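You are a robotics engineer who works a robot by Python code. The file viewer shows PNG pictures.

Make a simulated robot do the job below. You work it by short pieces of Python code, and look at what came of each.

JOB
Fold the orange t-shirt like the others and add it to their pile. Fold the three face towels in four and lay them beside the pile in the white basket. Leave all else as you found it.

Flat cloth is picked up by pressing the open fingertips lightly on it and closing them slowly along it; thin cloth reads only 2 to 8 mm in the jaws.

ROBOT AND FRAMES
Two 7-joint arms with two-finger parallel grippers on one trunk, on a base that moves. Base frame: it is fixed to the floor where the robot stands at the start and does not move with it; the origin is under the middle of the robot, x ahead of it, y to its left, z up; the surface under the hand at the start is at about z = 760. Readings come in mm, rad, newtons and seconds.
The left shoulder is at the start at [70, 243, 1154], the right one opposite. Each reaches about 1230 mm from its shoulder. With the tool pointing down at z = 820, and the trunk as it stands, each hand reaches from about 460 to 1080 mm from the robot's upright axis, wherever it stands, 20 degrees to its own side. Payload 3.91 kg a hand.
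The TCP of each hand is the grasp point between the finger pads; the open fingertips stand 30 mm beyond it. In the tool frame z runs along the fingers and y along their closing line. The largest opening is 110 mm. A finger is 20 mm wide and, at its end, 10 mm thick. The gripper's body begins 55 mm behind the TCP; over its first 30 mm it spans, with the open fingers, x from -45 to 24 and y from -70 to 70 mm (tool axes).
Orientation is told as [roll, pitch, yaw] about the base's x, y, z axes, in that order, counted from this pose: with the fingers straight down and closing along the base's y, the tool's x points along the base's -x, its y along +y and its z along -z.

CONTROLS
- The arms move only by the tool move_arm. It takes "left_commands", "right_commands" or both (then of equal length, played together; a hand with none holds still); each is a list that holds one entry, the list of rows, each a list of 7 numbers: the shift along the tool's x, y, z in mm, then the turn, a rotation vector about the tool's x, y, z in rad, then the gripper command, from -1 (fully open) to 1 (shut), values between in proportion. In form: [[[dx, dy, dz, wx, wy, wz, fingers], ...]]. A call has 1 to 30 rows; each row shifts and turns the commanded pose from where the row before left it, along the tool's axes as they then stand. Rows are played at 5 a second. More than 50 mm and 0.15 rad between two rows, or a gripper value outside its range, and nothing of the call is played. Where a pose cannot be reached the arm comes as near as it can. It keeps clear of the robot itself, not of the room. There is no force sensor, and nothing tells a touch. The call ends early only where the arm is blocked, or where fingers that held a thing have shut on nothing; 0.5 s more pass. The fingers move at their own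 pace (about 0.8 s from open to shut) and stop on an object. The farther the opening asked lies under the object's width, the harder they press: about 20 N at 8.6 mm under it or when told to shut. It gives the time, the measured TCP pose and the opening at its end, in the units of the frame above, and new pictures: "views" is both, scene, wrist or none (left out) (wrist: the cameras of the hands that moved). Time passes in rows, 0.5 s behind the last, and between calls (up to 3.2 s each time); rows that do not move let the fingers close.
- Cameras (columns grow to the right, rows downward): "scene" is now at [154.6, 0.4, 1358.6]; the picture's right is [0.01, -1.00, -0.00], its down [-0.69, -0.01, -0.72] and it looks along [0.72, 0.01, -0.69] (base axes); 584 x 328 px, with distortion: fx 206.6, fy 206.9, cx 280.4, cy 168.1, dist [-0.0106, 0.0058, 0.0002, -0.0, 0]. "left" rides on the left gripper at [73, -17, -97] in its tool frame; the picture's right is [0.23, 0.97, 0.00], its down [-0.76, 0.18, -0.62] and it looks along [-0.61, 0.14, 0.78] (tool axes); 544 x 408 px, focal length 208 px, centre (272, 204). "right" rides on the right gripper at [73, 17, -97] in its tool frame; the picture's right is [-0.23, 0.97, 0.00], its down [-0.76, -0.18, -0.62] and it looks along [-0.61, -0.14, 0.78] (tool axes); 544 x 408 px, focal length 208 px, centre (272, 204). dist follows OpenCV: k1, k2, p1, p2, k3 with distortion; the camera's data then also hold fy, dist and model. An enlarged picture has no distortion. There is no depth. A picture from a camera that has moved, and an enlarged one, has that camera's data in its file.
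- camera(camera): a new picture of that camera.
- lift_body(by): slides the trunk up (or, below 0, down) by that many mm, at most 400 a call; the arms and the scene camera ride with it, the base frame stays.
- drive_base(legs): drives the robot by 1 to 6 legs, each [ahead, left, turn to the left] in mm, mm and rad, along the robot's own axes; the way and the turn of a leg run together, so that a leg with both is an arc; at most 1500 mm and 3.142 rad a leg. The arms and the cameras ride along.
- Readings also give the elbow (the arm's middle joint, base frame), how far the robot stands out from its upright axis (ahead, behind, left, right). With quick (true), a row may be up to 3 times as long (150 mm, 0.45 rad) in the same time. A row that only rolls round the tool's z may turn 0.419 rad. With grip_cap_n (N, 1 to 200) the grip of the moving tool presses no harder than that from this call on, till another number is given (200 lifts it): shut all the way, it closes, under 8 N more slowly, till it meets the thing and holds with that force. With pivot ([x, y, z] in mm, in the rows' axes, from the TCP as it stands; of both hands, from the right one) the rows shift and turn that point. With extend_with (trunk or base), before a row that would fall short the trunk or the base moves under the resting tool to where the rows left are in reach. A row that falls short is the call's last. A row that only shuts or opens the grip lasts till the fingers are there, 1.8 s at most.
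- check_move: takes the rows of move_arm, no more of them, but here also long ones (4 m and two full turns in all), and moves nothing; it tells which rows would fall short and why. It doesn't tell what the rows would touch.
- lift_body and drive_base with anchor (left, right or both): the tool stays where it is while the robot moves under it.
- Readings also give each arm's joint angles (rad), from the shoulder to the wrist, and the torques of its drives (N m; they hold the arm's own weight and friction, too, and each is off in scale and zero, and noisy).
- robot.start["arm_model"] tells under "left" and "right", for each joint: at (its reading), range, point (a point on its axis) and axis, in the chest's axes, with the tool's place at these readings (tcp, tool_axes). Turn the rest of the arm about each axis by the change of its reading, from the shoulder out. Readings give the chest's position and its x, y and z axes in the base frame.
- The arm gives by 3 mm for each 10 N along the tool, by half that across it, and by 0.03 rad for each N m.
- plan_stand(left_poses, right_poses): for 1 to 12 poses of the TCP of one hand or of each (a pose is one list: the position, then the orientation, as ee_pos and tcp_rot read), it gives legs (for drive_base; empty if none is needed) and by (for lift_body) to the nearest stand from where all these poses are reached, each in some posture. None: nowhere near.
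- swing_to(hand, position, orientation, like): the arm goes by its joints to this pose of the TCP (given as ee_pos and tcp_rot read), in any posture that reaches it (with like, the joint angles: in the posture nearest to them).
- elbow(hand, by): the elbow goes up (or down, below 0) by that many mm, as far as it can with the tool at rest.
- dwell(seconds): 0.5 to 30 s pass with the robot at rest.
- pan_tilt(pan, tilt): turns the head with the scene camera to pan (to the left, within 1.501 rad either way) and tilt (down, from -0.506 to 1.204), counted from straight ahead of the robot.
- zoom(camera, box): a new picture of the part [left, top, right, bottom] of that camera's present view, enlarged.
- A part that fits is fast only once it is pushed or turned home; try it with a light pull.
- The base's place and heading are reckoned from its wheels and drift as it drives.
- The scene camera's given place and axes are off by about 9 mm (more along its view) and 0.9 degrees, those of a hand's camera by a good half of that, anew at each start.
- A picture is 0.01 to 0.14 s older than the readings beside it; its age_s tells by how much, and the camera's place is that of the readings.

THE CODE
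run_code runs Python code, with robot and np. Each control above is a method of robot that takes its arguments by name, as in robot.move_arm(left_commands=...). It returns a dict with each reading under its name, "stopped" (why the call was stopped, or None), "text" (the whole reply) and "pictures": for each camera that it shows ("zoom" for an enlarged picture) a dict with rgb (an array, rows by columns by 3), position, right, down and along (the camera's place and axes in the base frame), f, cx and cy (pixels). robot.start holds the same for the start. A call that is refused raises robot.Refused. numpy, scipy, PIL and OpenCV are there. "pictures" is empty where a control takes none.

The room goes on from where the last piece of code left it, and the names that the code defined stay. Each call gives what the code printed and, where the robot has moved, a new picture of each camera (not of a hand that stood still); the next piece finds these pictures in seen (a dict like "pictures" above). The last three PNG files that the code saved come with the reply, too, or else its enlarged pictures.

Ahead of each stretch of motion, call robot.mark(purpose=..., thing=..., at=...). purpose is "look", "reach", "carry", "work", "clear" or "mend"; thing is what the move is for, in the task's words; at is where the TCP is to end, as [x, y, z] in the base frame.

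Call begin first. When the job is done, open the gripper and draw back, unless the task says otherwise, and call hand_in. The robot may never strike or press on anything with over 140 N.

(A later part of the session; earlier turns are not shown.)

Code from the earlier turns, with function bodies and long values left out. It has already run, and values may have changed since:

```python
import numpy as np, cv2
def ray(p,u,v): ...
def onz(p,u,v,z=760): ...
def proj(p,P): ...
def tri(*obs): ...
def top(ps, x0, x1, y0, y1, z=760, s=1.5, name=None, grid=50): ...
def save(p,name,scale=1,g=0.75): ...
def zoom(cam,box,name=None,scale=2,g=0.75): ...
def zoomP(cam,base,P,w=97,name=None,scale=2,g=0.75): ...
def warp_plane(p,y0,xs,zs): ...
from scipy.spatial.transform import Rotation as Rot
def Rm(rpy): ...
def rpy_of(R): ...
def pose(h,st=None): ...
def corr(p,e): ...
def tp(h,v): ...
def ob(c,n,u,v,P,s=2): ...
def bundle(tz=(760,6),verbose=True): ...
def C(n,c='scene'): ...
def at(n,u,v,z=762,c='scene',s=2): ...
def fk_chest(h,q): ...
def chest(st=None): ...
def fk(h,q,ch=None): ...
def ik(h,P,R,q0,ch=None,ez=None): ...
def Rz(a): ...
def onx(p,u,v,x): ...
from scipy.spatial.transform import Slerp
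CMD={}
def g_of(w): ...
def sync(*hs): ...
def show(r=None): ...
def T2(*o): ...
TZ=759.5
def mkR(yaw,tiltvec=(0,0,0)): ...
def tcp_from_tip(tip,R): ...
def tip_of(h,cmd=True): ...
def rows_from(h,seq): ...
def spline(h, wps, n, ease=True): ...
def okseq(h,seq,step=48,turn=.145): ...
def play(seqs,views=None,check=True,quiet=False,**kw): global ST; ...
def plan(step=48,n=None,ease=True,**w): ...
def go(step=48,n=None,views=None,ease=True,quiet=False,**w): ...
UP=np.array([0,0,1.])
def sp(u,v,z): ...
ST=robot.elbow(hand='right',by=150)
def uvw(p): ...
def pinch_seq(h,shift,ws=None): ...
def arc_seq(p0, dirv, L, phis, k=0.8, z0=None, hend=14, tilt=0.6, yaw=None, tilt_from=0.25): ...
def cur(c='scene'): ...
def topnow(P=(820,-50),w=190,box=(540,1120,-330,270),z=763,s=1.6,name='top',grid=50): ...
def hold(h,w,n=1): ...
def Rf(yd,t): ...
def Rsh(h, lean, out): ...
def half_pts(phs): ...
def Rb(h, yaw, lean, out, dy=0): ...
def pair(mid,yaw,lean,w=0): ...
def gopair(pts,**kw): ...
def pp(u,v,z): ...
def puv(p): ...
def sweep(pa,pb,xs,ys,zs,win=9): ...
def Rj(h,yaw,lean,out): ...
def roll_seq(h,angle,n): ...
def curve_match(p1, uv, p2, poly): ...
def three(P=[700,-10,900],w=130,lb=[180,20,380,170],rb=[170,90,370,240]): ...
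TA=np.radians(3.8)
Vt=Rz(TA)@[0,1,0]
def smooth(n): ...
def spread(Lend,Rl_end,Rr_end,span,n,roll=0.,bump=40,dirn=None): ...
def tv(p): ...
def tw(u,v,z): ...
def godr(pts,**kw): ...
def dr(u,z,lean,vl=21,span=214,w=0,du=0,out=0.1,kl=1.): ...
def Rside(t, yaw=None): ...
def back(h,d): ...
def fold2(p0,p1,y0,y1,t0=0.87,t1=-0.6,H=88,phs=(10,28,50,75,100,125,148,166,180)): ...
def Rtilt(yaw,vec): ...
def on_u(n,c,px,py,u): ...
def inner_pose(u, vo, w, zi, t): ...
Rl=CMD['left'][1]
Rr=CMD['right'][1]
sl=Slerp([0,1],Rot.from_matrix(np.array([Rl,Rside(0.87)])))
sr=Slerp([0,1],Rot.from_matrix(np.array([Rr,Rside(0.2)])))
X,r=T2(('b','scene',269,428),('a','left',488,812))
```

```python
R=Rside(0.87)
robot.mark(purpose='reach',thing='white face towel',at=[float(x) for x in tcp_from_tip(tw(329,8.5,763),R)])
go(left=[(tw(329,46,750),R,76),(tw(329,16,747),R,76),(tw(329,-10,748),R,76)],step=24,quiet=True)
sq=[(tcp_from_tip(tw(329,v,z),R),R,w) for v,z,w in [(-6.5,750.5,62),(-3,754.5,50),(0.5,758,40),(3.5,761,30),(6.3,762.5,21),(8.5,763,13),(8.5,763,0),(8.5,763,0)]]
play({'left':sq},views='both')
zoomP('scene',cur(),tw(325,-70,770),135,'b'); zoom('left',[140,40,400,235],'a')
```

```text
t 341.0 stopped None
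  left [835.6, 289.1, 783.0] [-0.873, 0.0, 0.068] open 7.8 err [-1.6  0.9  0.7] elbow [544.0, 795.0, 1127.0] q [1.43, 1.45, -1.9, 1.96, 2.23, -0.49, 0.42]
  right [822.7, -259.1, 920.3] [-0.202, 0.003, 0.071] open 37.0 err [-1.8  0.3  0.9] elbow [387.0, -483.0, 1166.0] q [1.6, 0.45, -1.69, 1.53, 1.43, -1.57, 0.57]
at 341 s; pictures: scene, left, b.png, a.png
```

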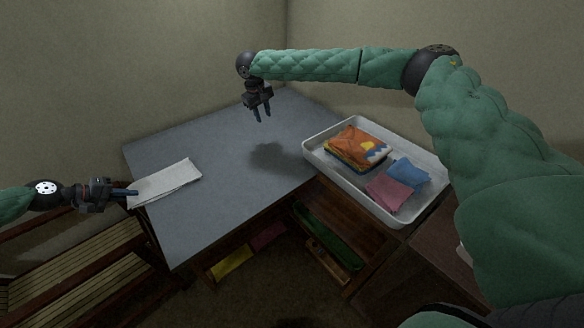

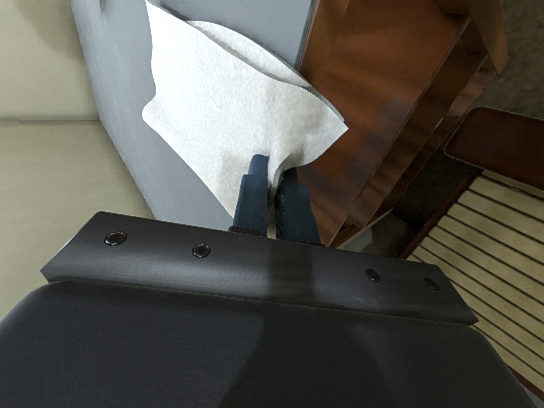

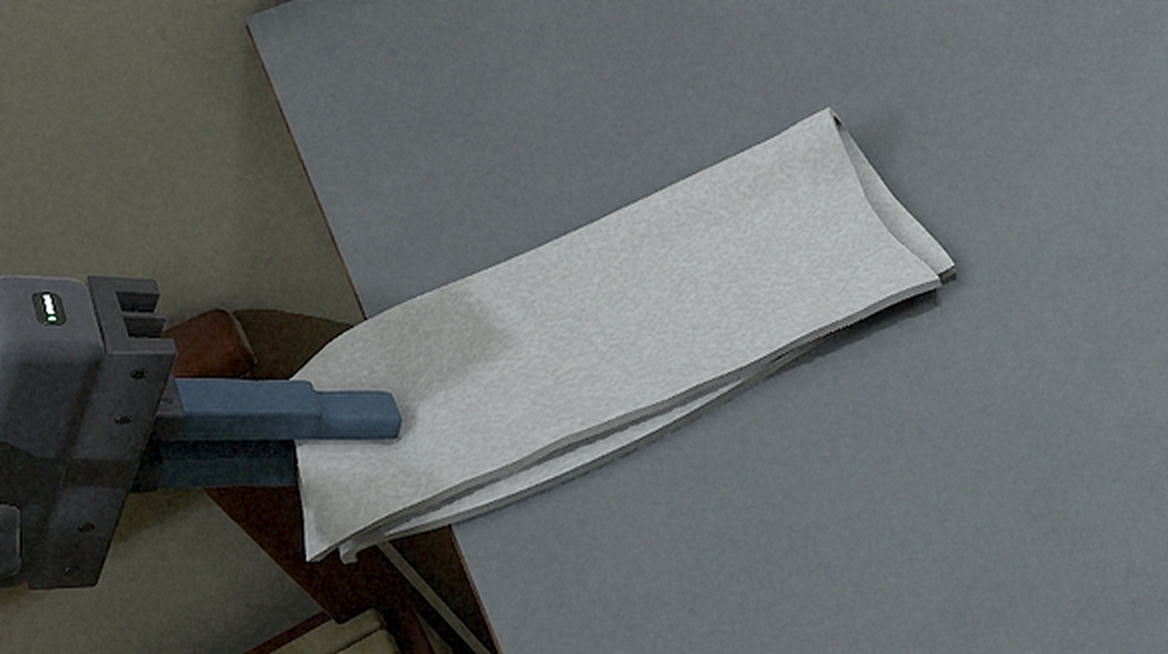

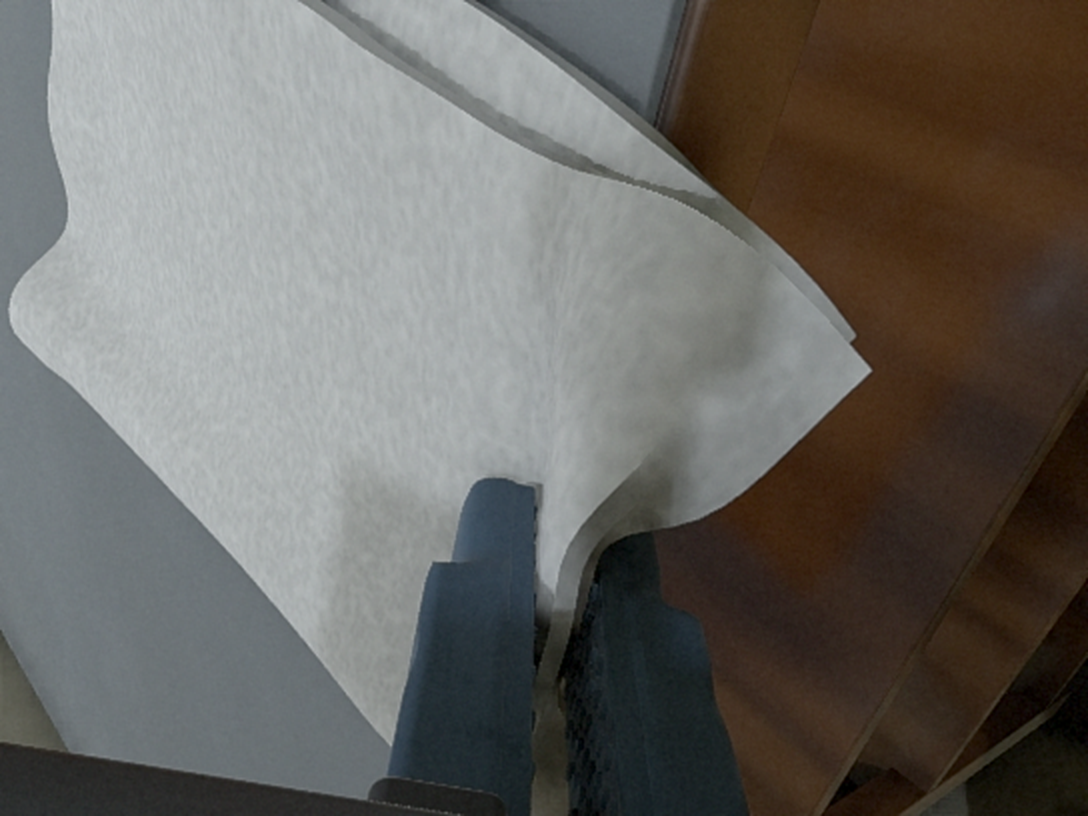

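```python
p0=tw(329,8.5,763); p1=tw(327,-162,784)
robot.mark(purpose='work',thing='white face towel',at=[float(x) for x in tcp_from_tip(p1,Rside(-0.8))])
go(left=fold2(p0,p1,TA,TA,t1=-0.8,H=85),step=26,views='both')
zoomP('scene',cur(),tw(325,-140,780),100,'b'); zoom('left',[140,20,400,215],'a')
```

```text
t 344.7 stopped None
  left [847.6, 73.9, 806.4] [0.792, 0.003, 0.068] open 7.6 err [-1.8  0.3  1.5] elbow [769.0, 374.0, 1194.0] q [1.69, 0.53, -2.15, 1.62, 1.64, -1.84, 1.55]
  right [822.4, -259.5, 921.1] [-0.202, 0.002, 0.071] open 37.0 err [-2.1 -0.1  1.7] elbow [387.0, -482.0, 1172.0] q [1.61, 0.45, -1.7, 1.54, 1.44, -1.57, 0.58]
at 345 s; pictures: scene, left, b.png, a.png
```

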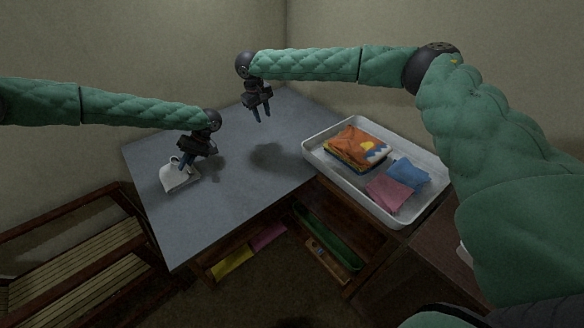

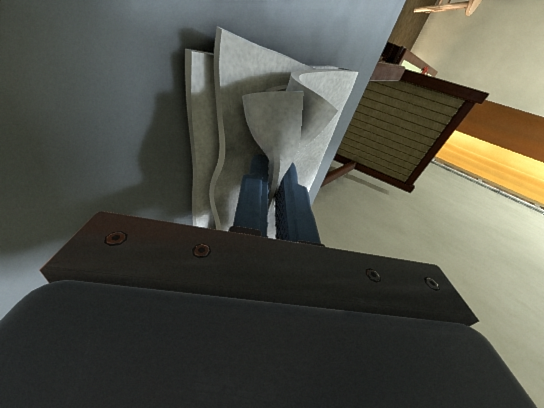

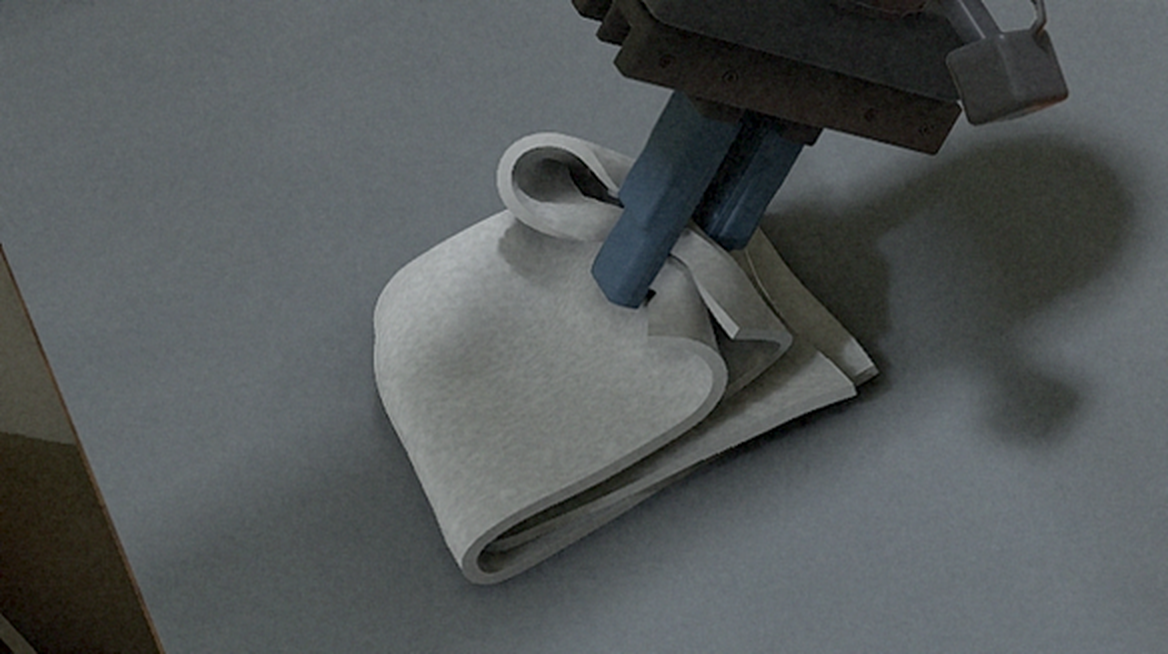

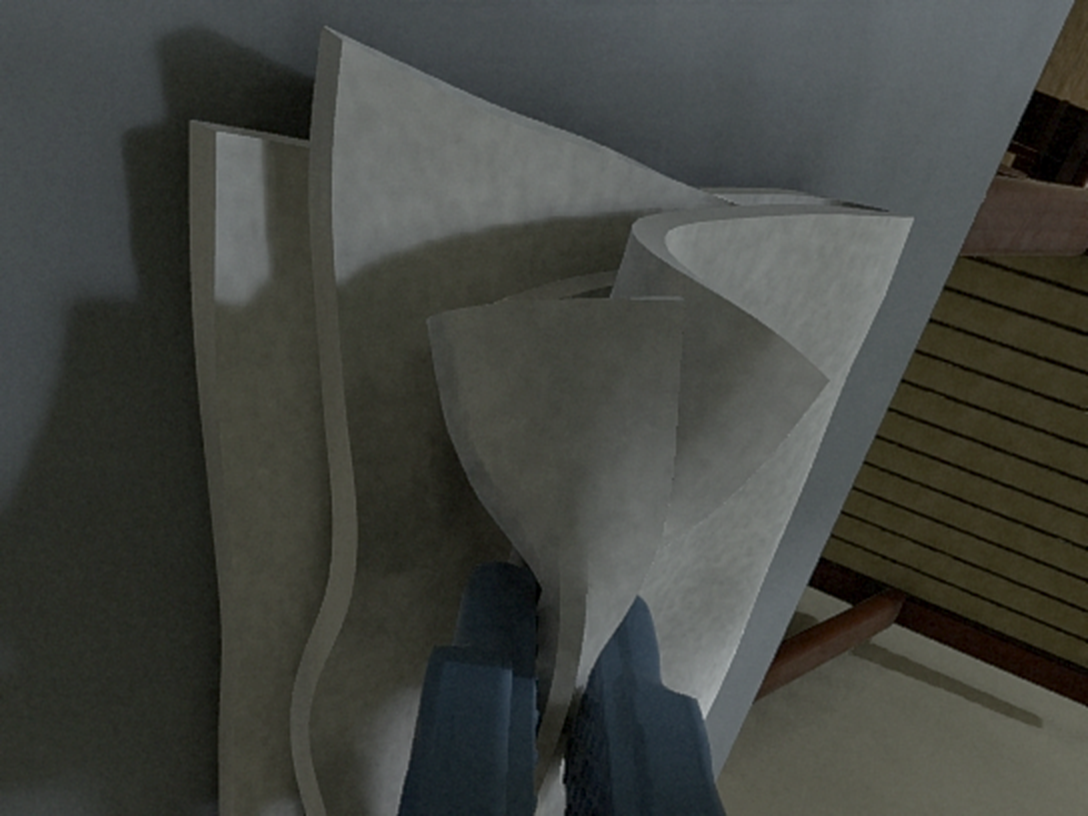

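```python
X,r=T2(('b','scene',461,562),('a','left',914,217)); print('nose near',tv(X),r)
print('nose',[tv(at('b',*uv,774)) for uv in [(461,562),(420,478),(378,385),(374,320)]])
X,r=T2(('b','scene',877,368),('a','left',213,128)); print('L4',tv(X),r)
X,r=T2(('b','scene',856,388),('a','left',342,36)); print('L3',tv(X),r)
print('ends',tv(at('b',800,285,764)),tv(at('b',785,325,769)))
print('far side',[tv(at('b',*uv,782)) for uv in [(400,270),(450,236),(500,212)]])
print('near side top',[tv(at('b',*uv,778)) for uv in [(520,513),(600,470),(680,420)]])
```

```text
nose near [259.  -80.3 778.2] [0.7, 0.7]
nose [array([262.5, -80.3, 774. ]), array([303.5, -80.8, 774. ]), array([351.4, -82.2, 774. ]), array([381.7, -89.9, 774. ])]
L4 [ 265.9 -211.9  766.6] [1.0, 1.0]
L3 [ 256.3 -202.2  772.4] [1.0, 1.0]
ends [ 319.5 -208.1  764. ] [ 299.7 -196.2  769. ]
far side [array([ 389.9, -104. ,  782. ]), array([ 395.7, -122.2,  782. ]), array([ 396.6, -139.2,  782. ])]
near side top [array([ 266. , -100.8,  778. ]), array([ 267.4, -125.9,  778. ]), array([ 271.8, -152.9,  778. ])]
at 345 s; pictures: none, as the robot has not moved
```

```python
robot.mark(purpose='clear',thing='white face towel',at=[float(x) for x in tw(330,-205,910)])
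R=CMD['left'][1]; t0=tip_of('left'); yy=R[:,1]
play({'left':[(tcp_from_tip(t0+yy*(w-8)/2,R),R,float(w)) for w in (20,32,44)]},quiet=True)
sq=plan(24,left=[(tw(327,-172,796),Rside(-0.78),44),(tw(327,-200,798),Rside(-0.7),46),(tw(327,-220,822),Rside(-0.52),48),(tw(330,-198,880),Rside(-0.2),48)])
play(sq,views='both')
zoomP('scene',cur(),tw(325,-140,780),100,'b'); zoom('left',[160,0,420,195],'a')
```

```text
t 348.1 stopped None
  left [852.4, 53.9, 911.0] [0.194, 0.002, 0.063] open 47.6 err [-1.4  0.5  1.6] elbow [747.0, 498.0, 1223.0] q [1.77, 0.77, -1.92, 1.81, 1.64, -1.52, 1.52]
  right [822.5, -259.1, 920.4] [-0.202, 0.003, 0.071] open 37.0 err [-2.   0.3  1. ] elbow [387.0, -482.0, 1171.0] q [1.61, 0.45, -1.7, 1.54, 1.44, -1.56, 0.57]
at 348 s; pictures: scene, left, b.png, a.png
```

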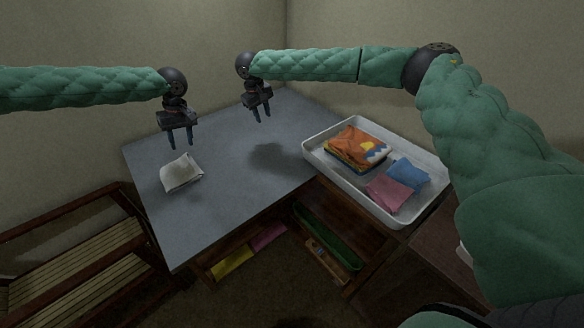

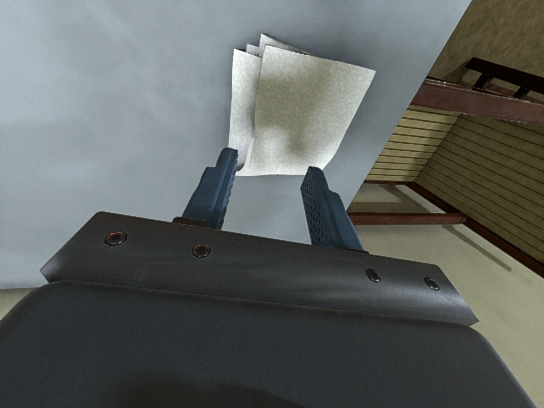

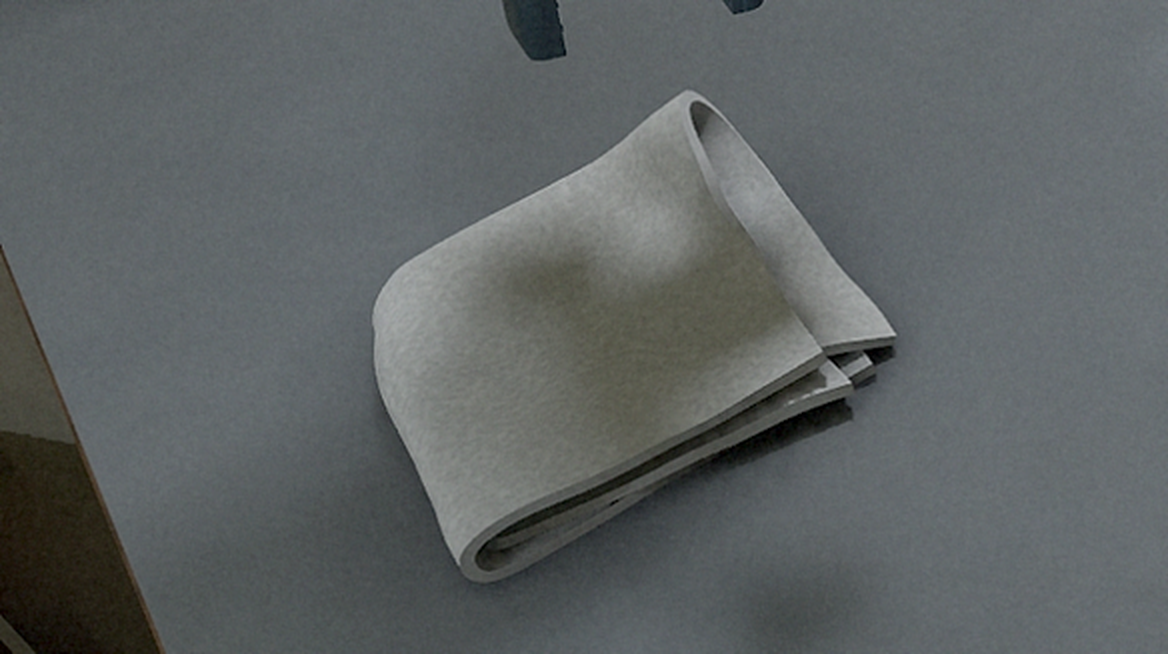

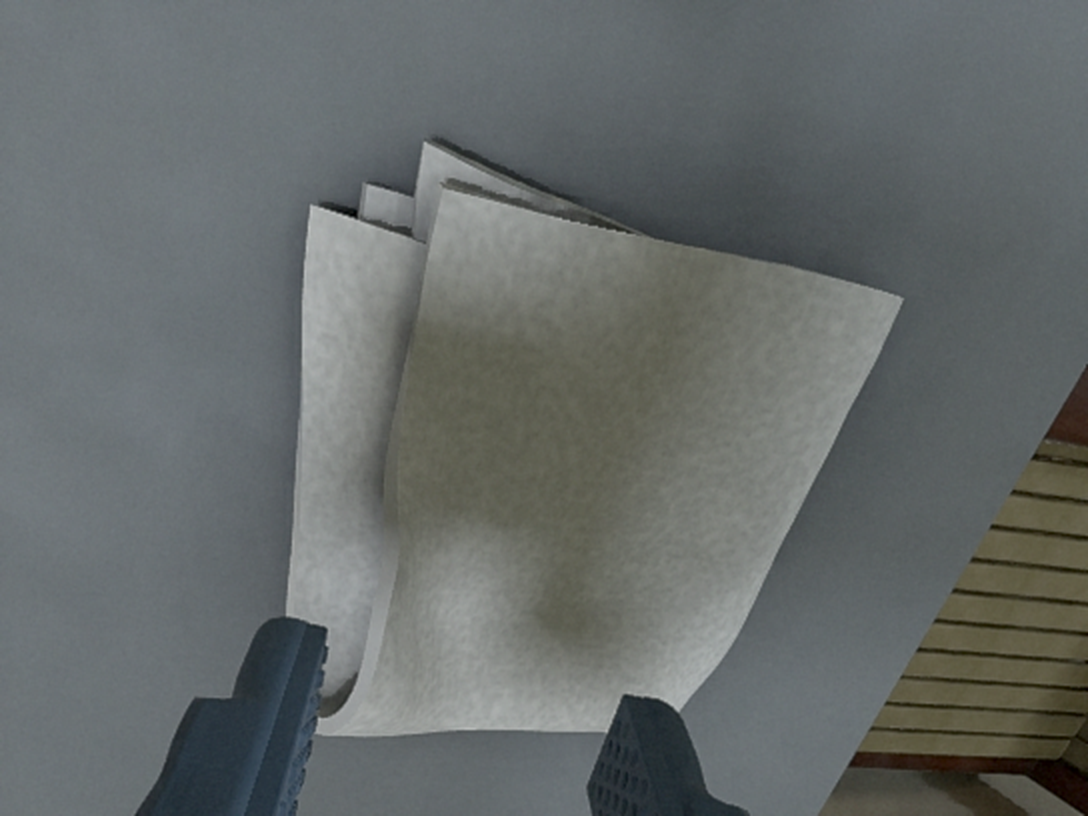

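```python
R=Rside(0.25); c=tw(328,-91.5,TZ+6.5)
robot.mark(purpose='reach',thing='white face towel',at=[float(x) for x in tcp_from_tip(c,R)])
go(left=[(tw(315,-20,925),Rside(0.05),80),(tw(290,135,945),Rside(0.25),110)],right=[(tw(310,-270,885),Rside(0.23),38),(c-R[:,2]*50,R,38)],views='both')
zoom('right',[150,30,410,225],'c'); zoomP('scene',cur(),tw(325,-140,780),100,'b')
```

```text
t 350.9 stopped None
  left [789.4, 397.7, 974.2] [-0.255, -0.002, 0.063] open 109.8 err [-1.5  1.4  0.1] elbow [471.0, 839.0, 1149.0] q [1.85, 1.62, -1.82, 2.17, 1.69, -1.38, 1.05]
  right [841.1, 184.6, 842.8] [-0.251, 0.005, 0.065] open 37.0 err [-1.9 -0.6 -0.7] elbow [552.0, -181.0, 1115.0] q [1.51, -0.19, -1.73, 1.3, 1.41, -1.62, 1.0]
at 351 s; pictures: scene, right, left, c.png, b.png
```

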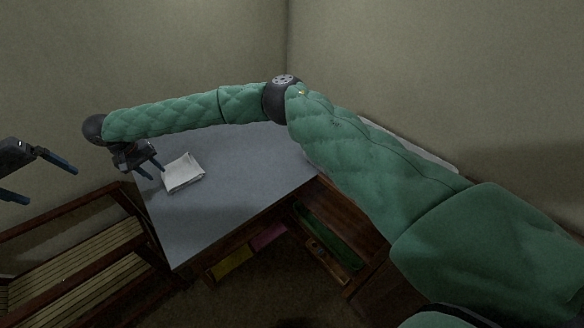

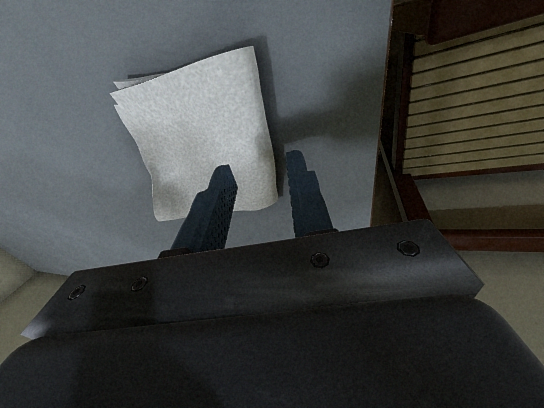

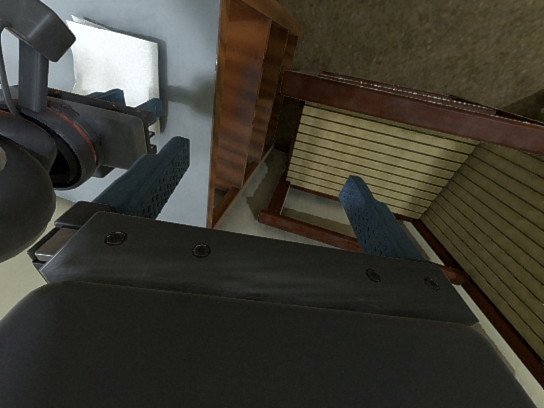

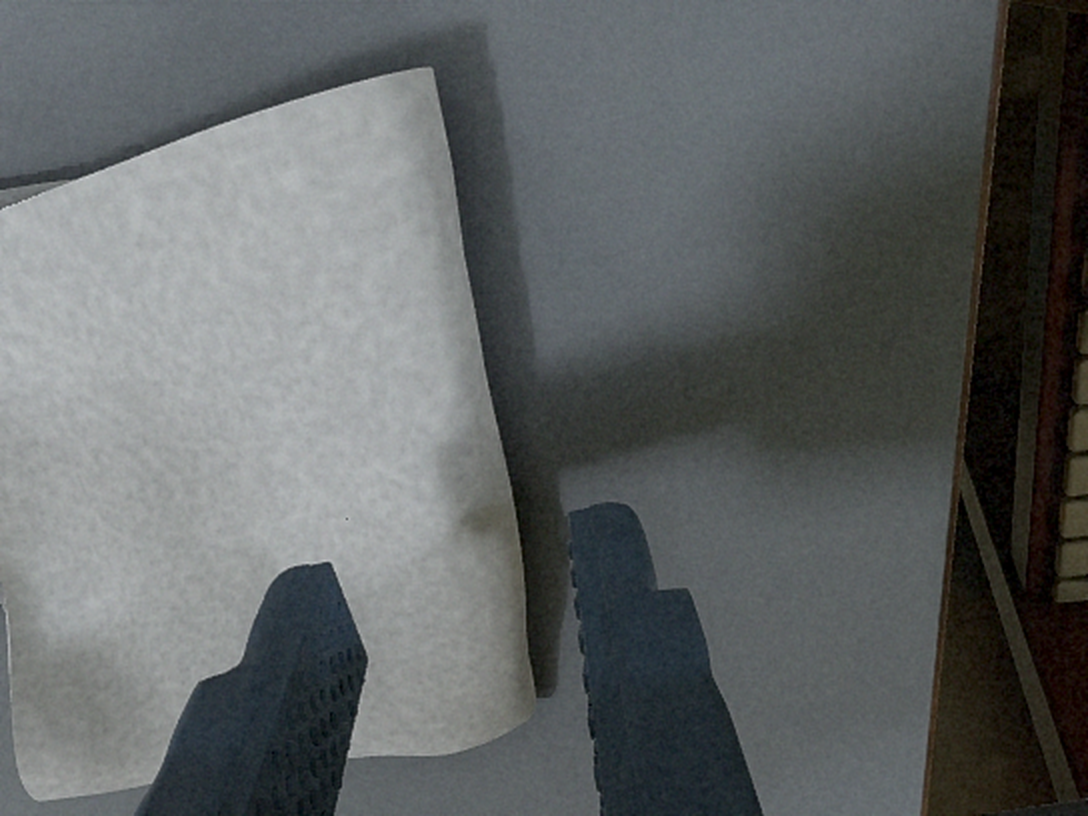

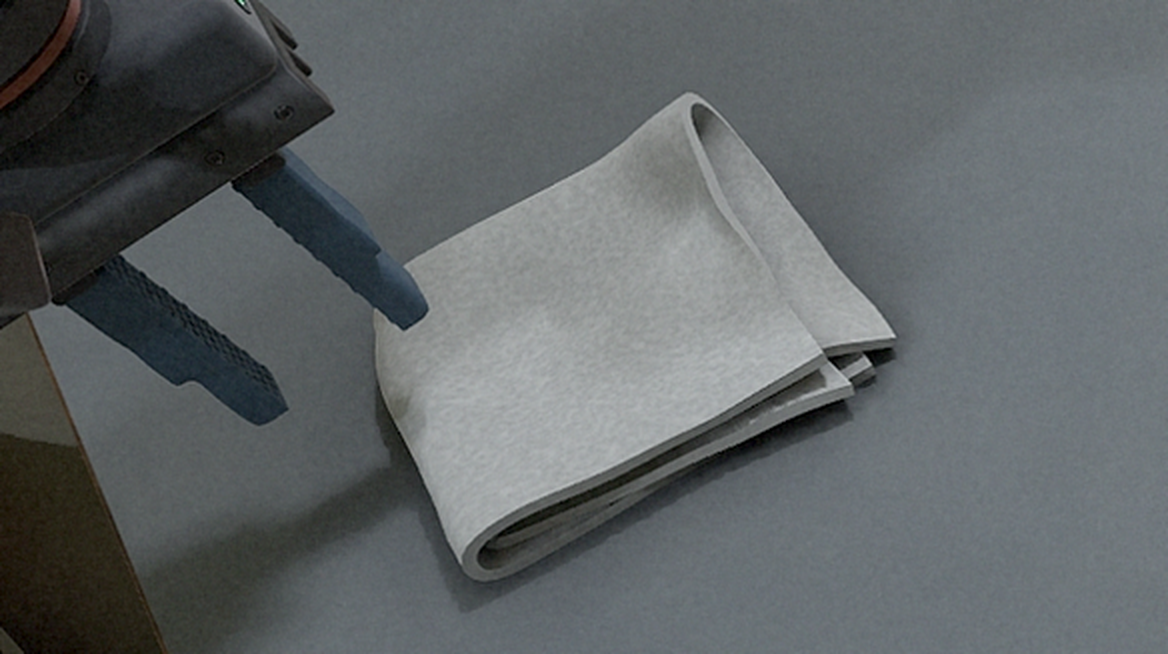

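```python
go(right=[(c,R,38)],step=20,quiet=True)
play({'right':pinch_seq('right',-Vt*11)},views='both')
zoom('right',[130,30,390,225],'c'); zoomP('scene',cur(),tw(325,-140,780),100,'b')
```

```text
t 353.9 stopped None
  left [789.3, 398.0, 974.1] [-0.253, -0.002, 0.065] open 109.8 err [-1.6  1.7  0. ] elbow [472.0, 839.0, 1146.0] q [1.86, 1.62, -1.82, 2.17, 1.7, -1.39, 1.04]
  right [842.4, 164.0, 797.8] [-0.255, 0.002, 0.072] open 10.1 err [-2.2  2.1  2.7] elbow [549.0, -192.0, 1092.0] q [1.47, -0.17, -1.77, 1.29, 1.38, -1.57, 0.98]
at 354 s; pictures: scene, right, c.png, b.png
```

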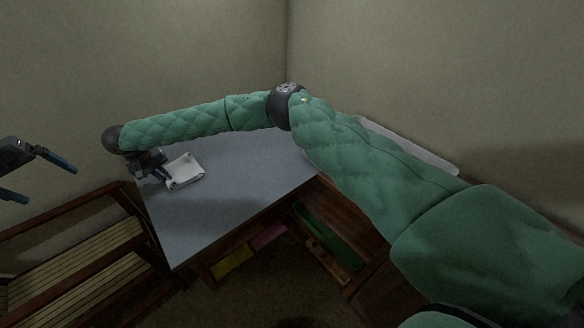

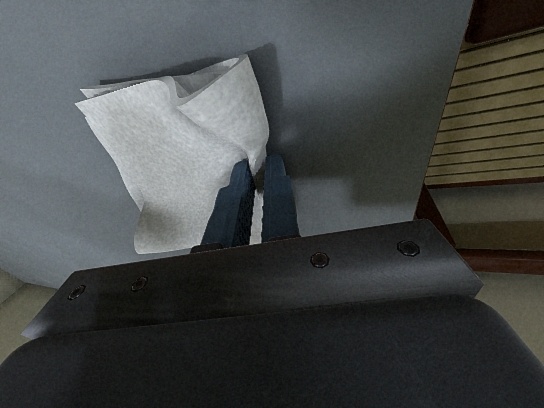

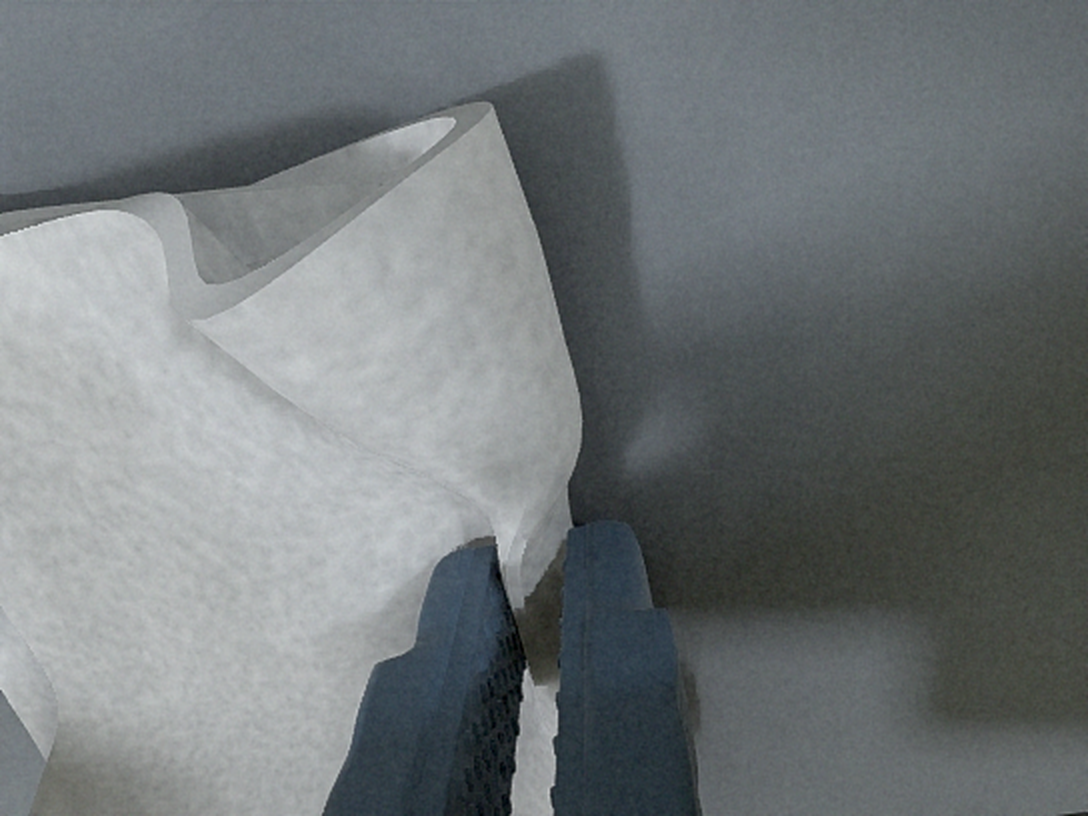

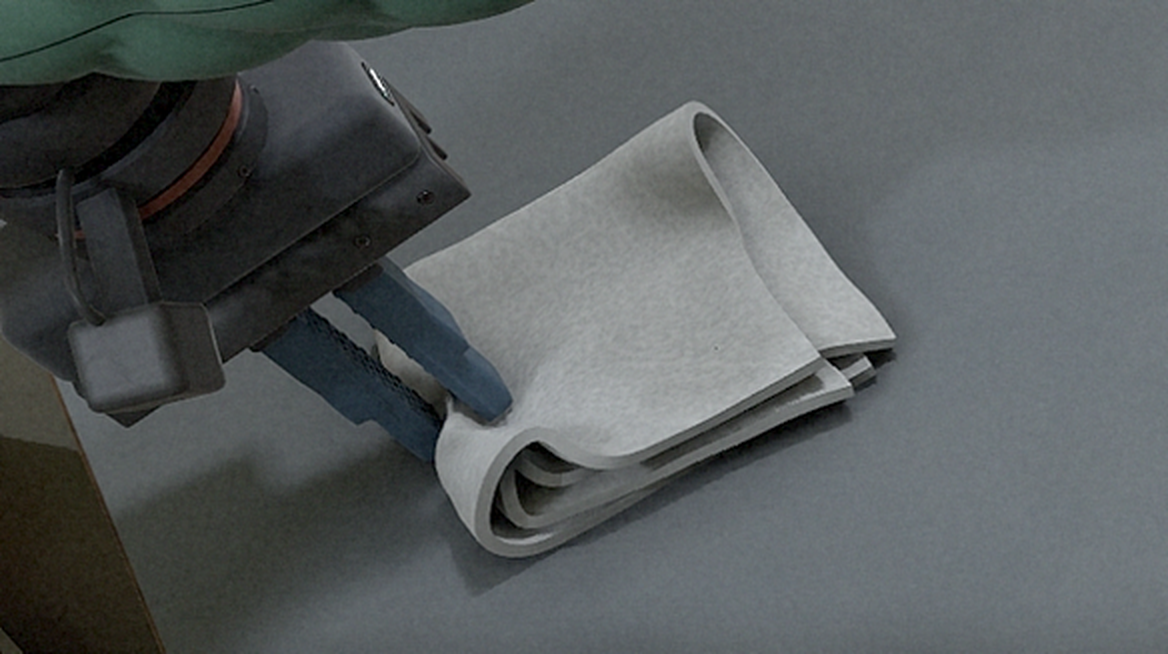

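```python
robot.mark(purpose='carry',thing='white face towel',at=[345,-540,825])
way=[(tw(328,-112,820),Rside(0.22)),(tw(318,-165,905),Rside(0.15)),([650,-150,980],Rside(0.15,0.05)),([440,-420,990],Rside(0.25,0.04)),([346,-630,955],Rside(0.42,0.04))]
sq=plan(42,right=[(np.array(p,float),R,0) for p,R in way])
q=np.array(ST['right_joint angles']); els=[]
for P,R,w in sq['right']:
    q,e,el=ik('right',P,R,q); els.append(el)
els=np.array(els); print(len(els),els[:,1].min().round(),els[:,2].min().round(),els[-1].round())
assert els[:,1].min()>-655 and els[:,2].min()>950
play(sq,views='both')
zoom('right',[130,30,390,225],'c'); zoomP('scene',cur(),[345,-620,850],110,'b')
```

```text
35 -616.0 1096.0 [-156. -587. 1160.]
t 362.8 stopped None
  left [789.0, 396.7, 974.7] [-0.253, -0.002, 0.065] open 109.8 err [-1.9  0.4  0.6] elbow [471.0, 840.0, 1148.0] q [1.84, 1.62, -1.81, 2.15, 1.7, -1.38, 1.03]
  right [343.3, -617.0, 985.3] [-0.426, 0.002, 0.038] open 8.7 err [-2.2  0.8  2.9] elbow [-162.0, -594.0, 1156.0] q [1.61, 1.54, -1.6, 2.17, 1.16, -1.64, 0.13]
at 364 s; pictures: scene, right, c.png, b.png
```

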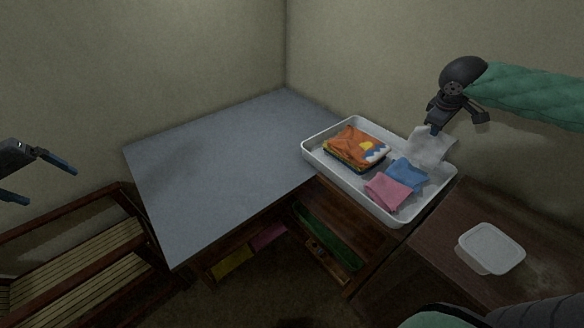

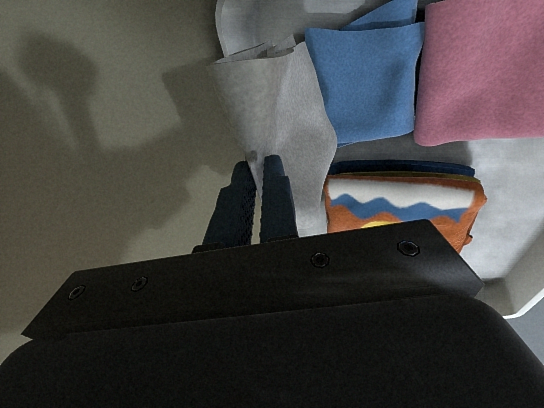

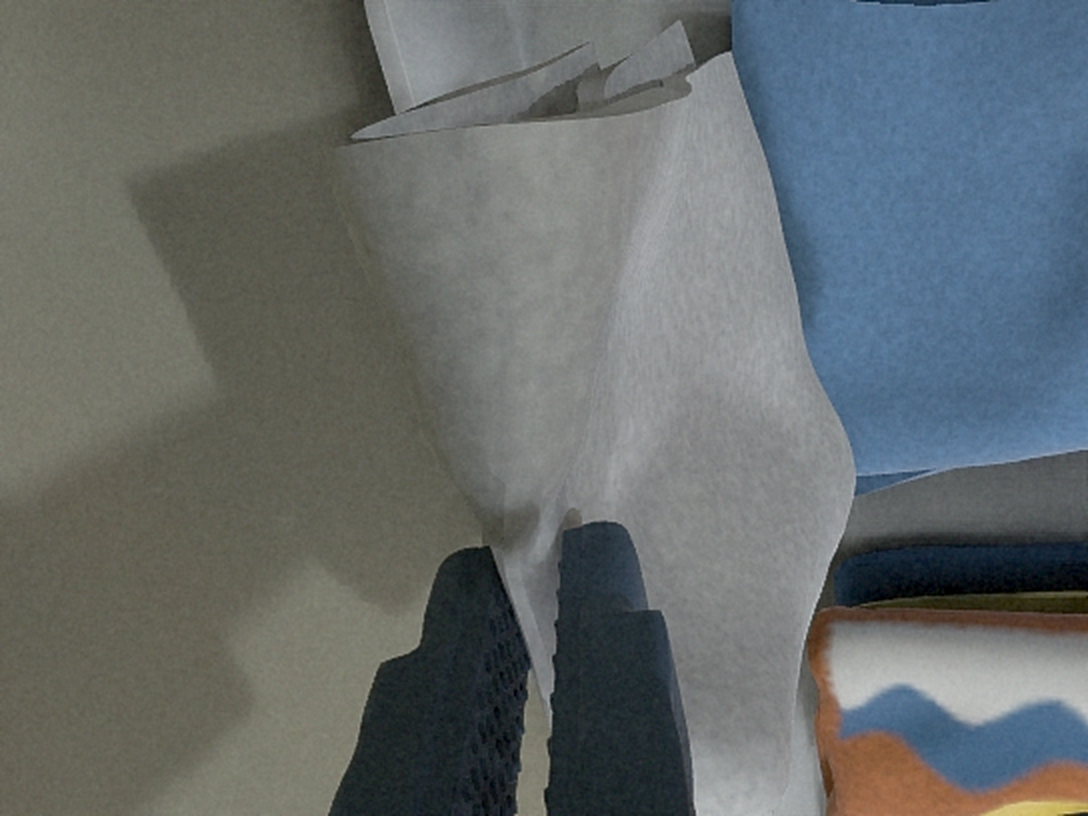

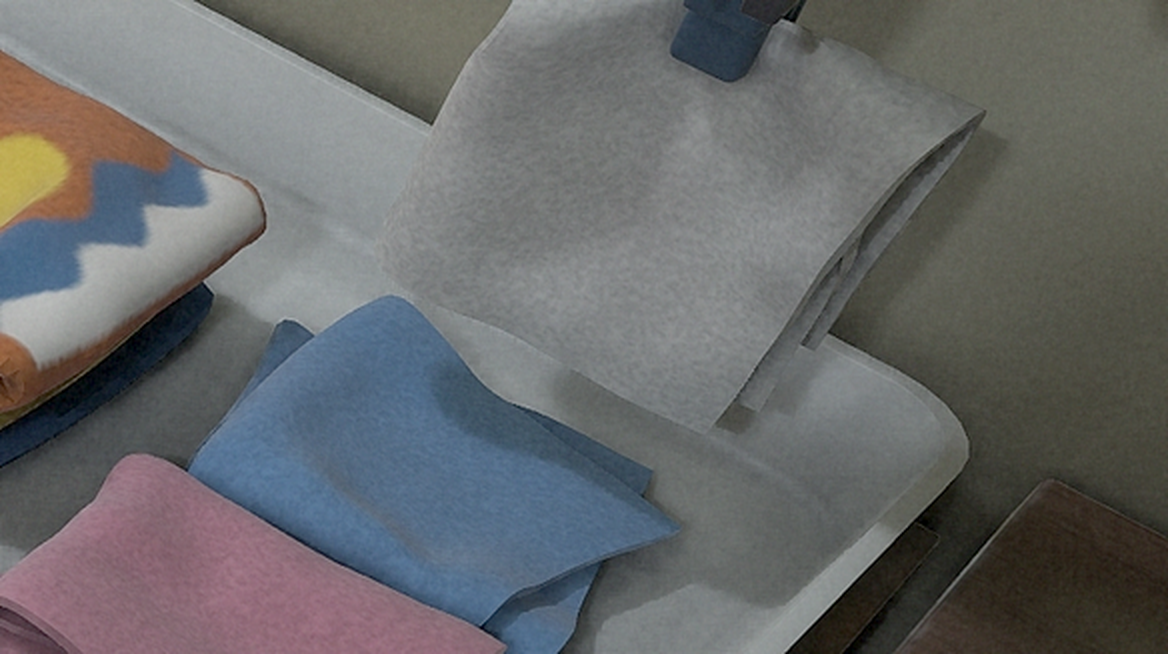

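```python
for nm,b,c_ in [('L4',(708,433),(731,52)),('L3',(757,412),(681,20)),('L1',(815,350),(588,42)),('nose',(987,111),(338,148)),('far',(385,265),(853,470))]:
    X,r=T2(('b','scene',*b),('c','right',*c_)); print(nm,X.round(),r)
X,r=T2(('b','scene',680,528),('c','right',733,-5)); print('blue',at('b',680,528,780),at('b',392,297,785),at('b',190,468,778),at('b',483,625,780))
```

```text
L4 [ 286. -632.  831.] [0.4, 0.4]
L3 [ 279. -638.  843.] [0.9, 0.9]
L1 [ 279. -649.  866.] [0.8, 0.8]
nose [ 280. -633.  970.] [0.6, 0.6]
far [ 387. -605.  838.] [7.0, 7.0]
blue [ 278.2 -648.4  780. ] [ 403.5 -666.5  785. ] [ 394.8 -534.3  778. ] [ 292.9 -551.8  780. ]
at 364 s; pictures: none, as the robot has not moved
```

```python
go(right=[(np.array([345,y,z],float),Rside(t,0.04),0) for y,z,t in [(-646,922,0.5),(-632,893,0.55),(-602,858,0.58),(-572,826,0.6),(-550,803,0.62)]],step=24,views='both')
zoom('right',[100,30,360,225],'c'); zoomP('scene',cur(),[345,-580,800],100,'b')
```

```text
t 368.6 stopped None
  left [789.3, 397.2, 974.3] [-0.253, -0.002, 0.065] open 109.8 err [-1.6  0.9  0.2] elbow [471.0, 840.0, 1148.0] q [1.84, 1.62, -1.81, 2.15, 1.7, -1.38, 1.03]
  right [342.4, -533.0, 830.1] [-0.621, 0.0, 0.037] open 8.7 err [-1.9 -0.4  2.7] elbow [-107.0, -610.0, 1133.0] q [1.48, 1.43, -1.86, 2.31, 0.74, -1.59, 0.52]
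at 369 s; pictures: scene, right, c.png, b.png
```

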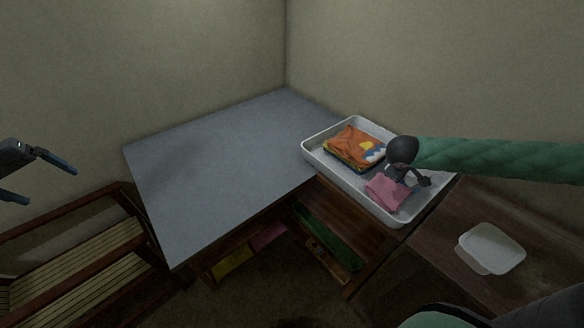

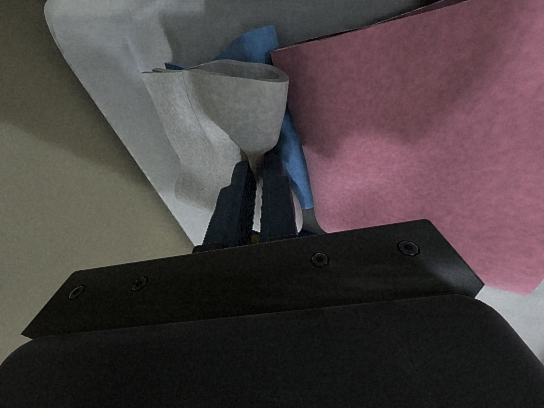

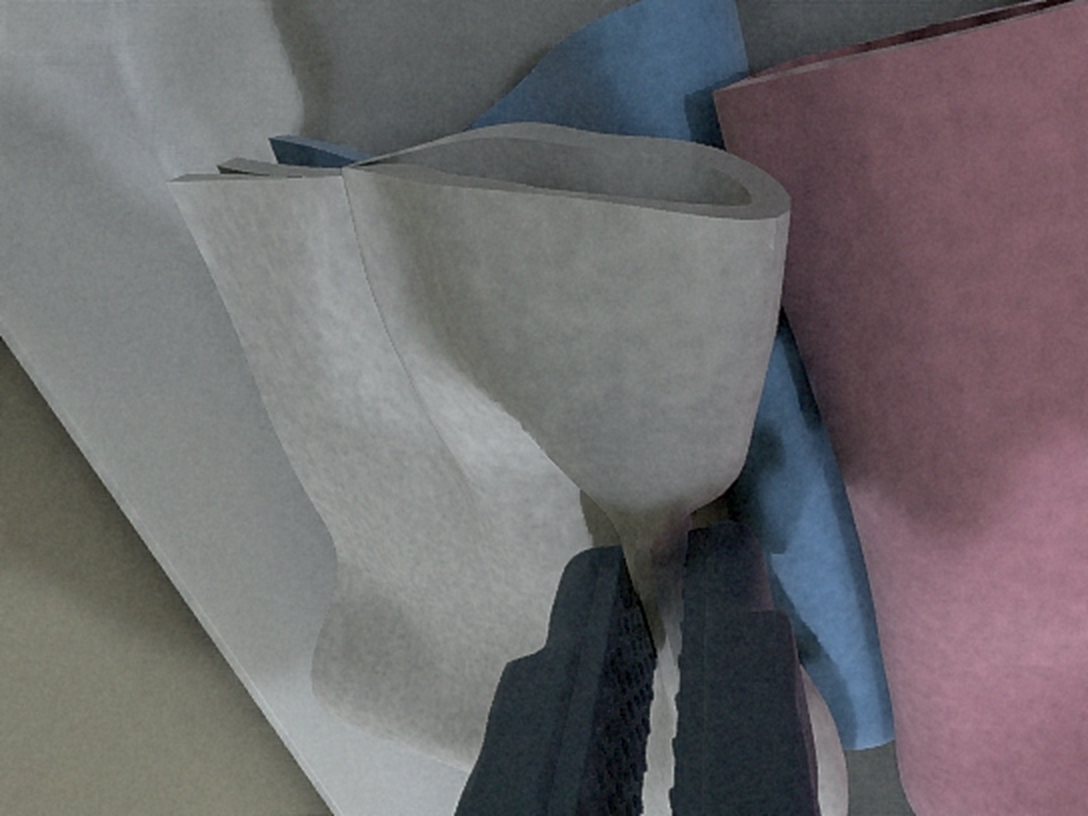

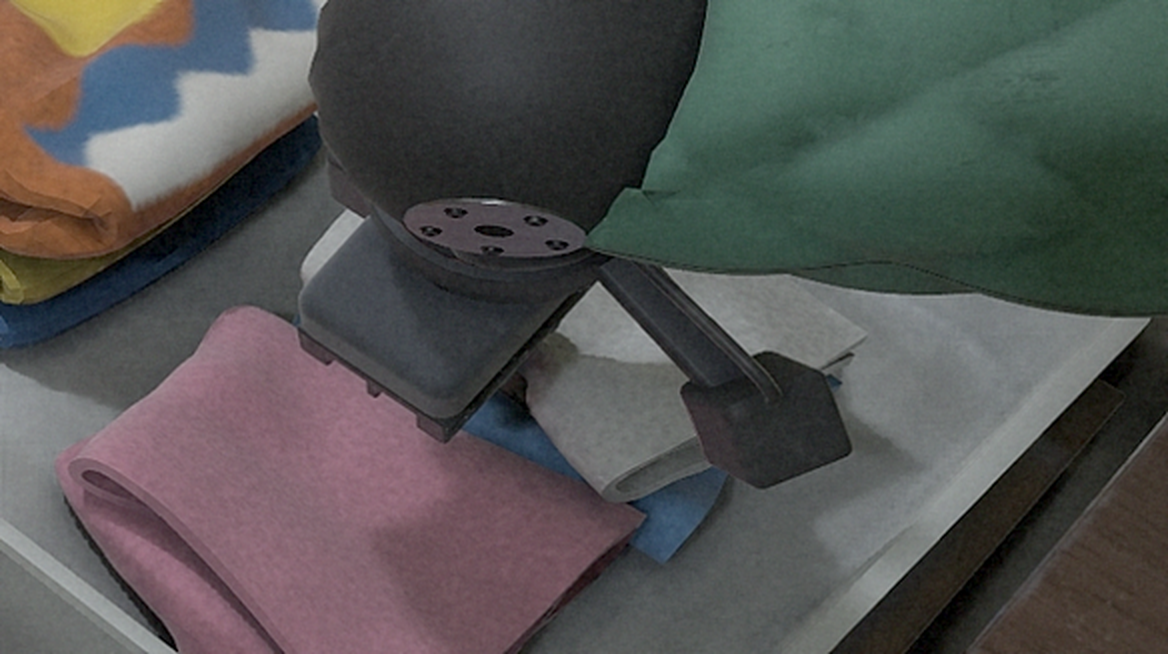

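```python
robot.mark(purpose='clear',thing='white face towel',at=[350,-500,985])
R=CMD['right'][1]; t0=tip_of('right')-UP*3; yy=R[:,1]
play({'right':[(tcp_from_tip(t0-yy*(w-9)/2,R),R,float(w)) for w in (22,38)]},quiet=True)
t1=tip_of('right')
go(right=[(t1+np.array([0,17,12.]),R,40),(t1+np.array([0,42,45.]),Rside(0.5,0.04),55),(np.array([345,-500,955.]),Rside(0.15,0.04),110)],step=32,views='both')
zoom('right',[100,0,360,195],'c'); zoomP('scene',cur(),[345,-540,790],110,'b')
top([C(cur('right'),'right')],200,520,-740,-300,z=790,s=2.2,name='t1',grid=50)
```

```text
t 371.9 stopped None
  left [789.2, 397.0, 974.4] [-0.253, -0.002, 0.065] open 109.8 err [-1.7  0.7  0.3] elbow [471.0, 840.0, 1148.0] q [1.84, 1.62, -1.81, 2.15, 1.7, -1.38, 1.03]
  right [343.7, -494.0, 987.7] [-0.152, 0.007, 0.042] open 110.0 err [-1.1  1.5  3. ] elbow [-143.0, -600.0, 1158.0] q [1.64, 1.5, -1.58, 2.3, 1.46, -1.66, 0.3]
at 372 s; pictures: scene, right, c.png, b.png, t1.png
```

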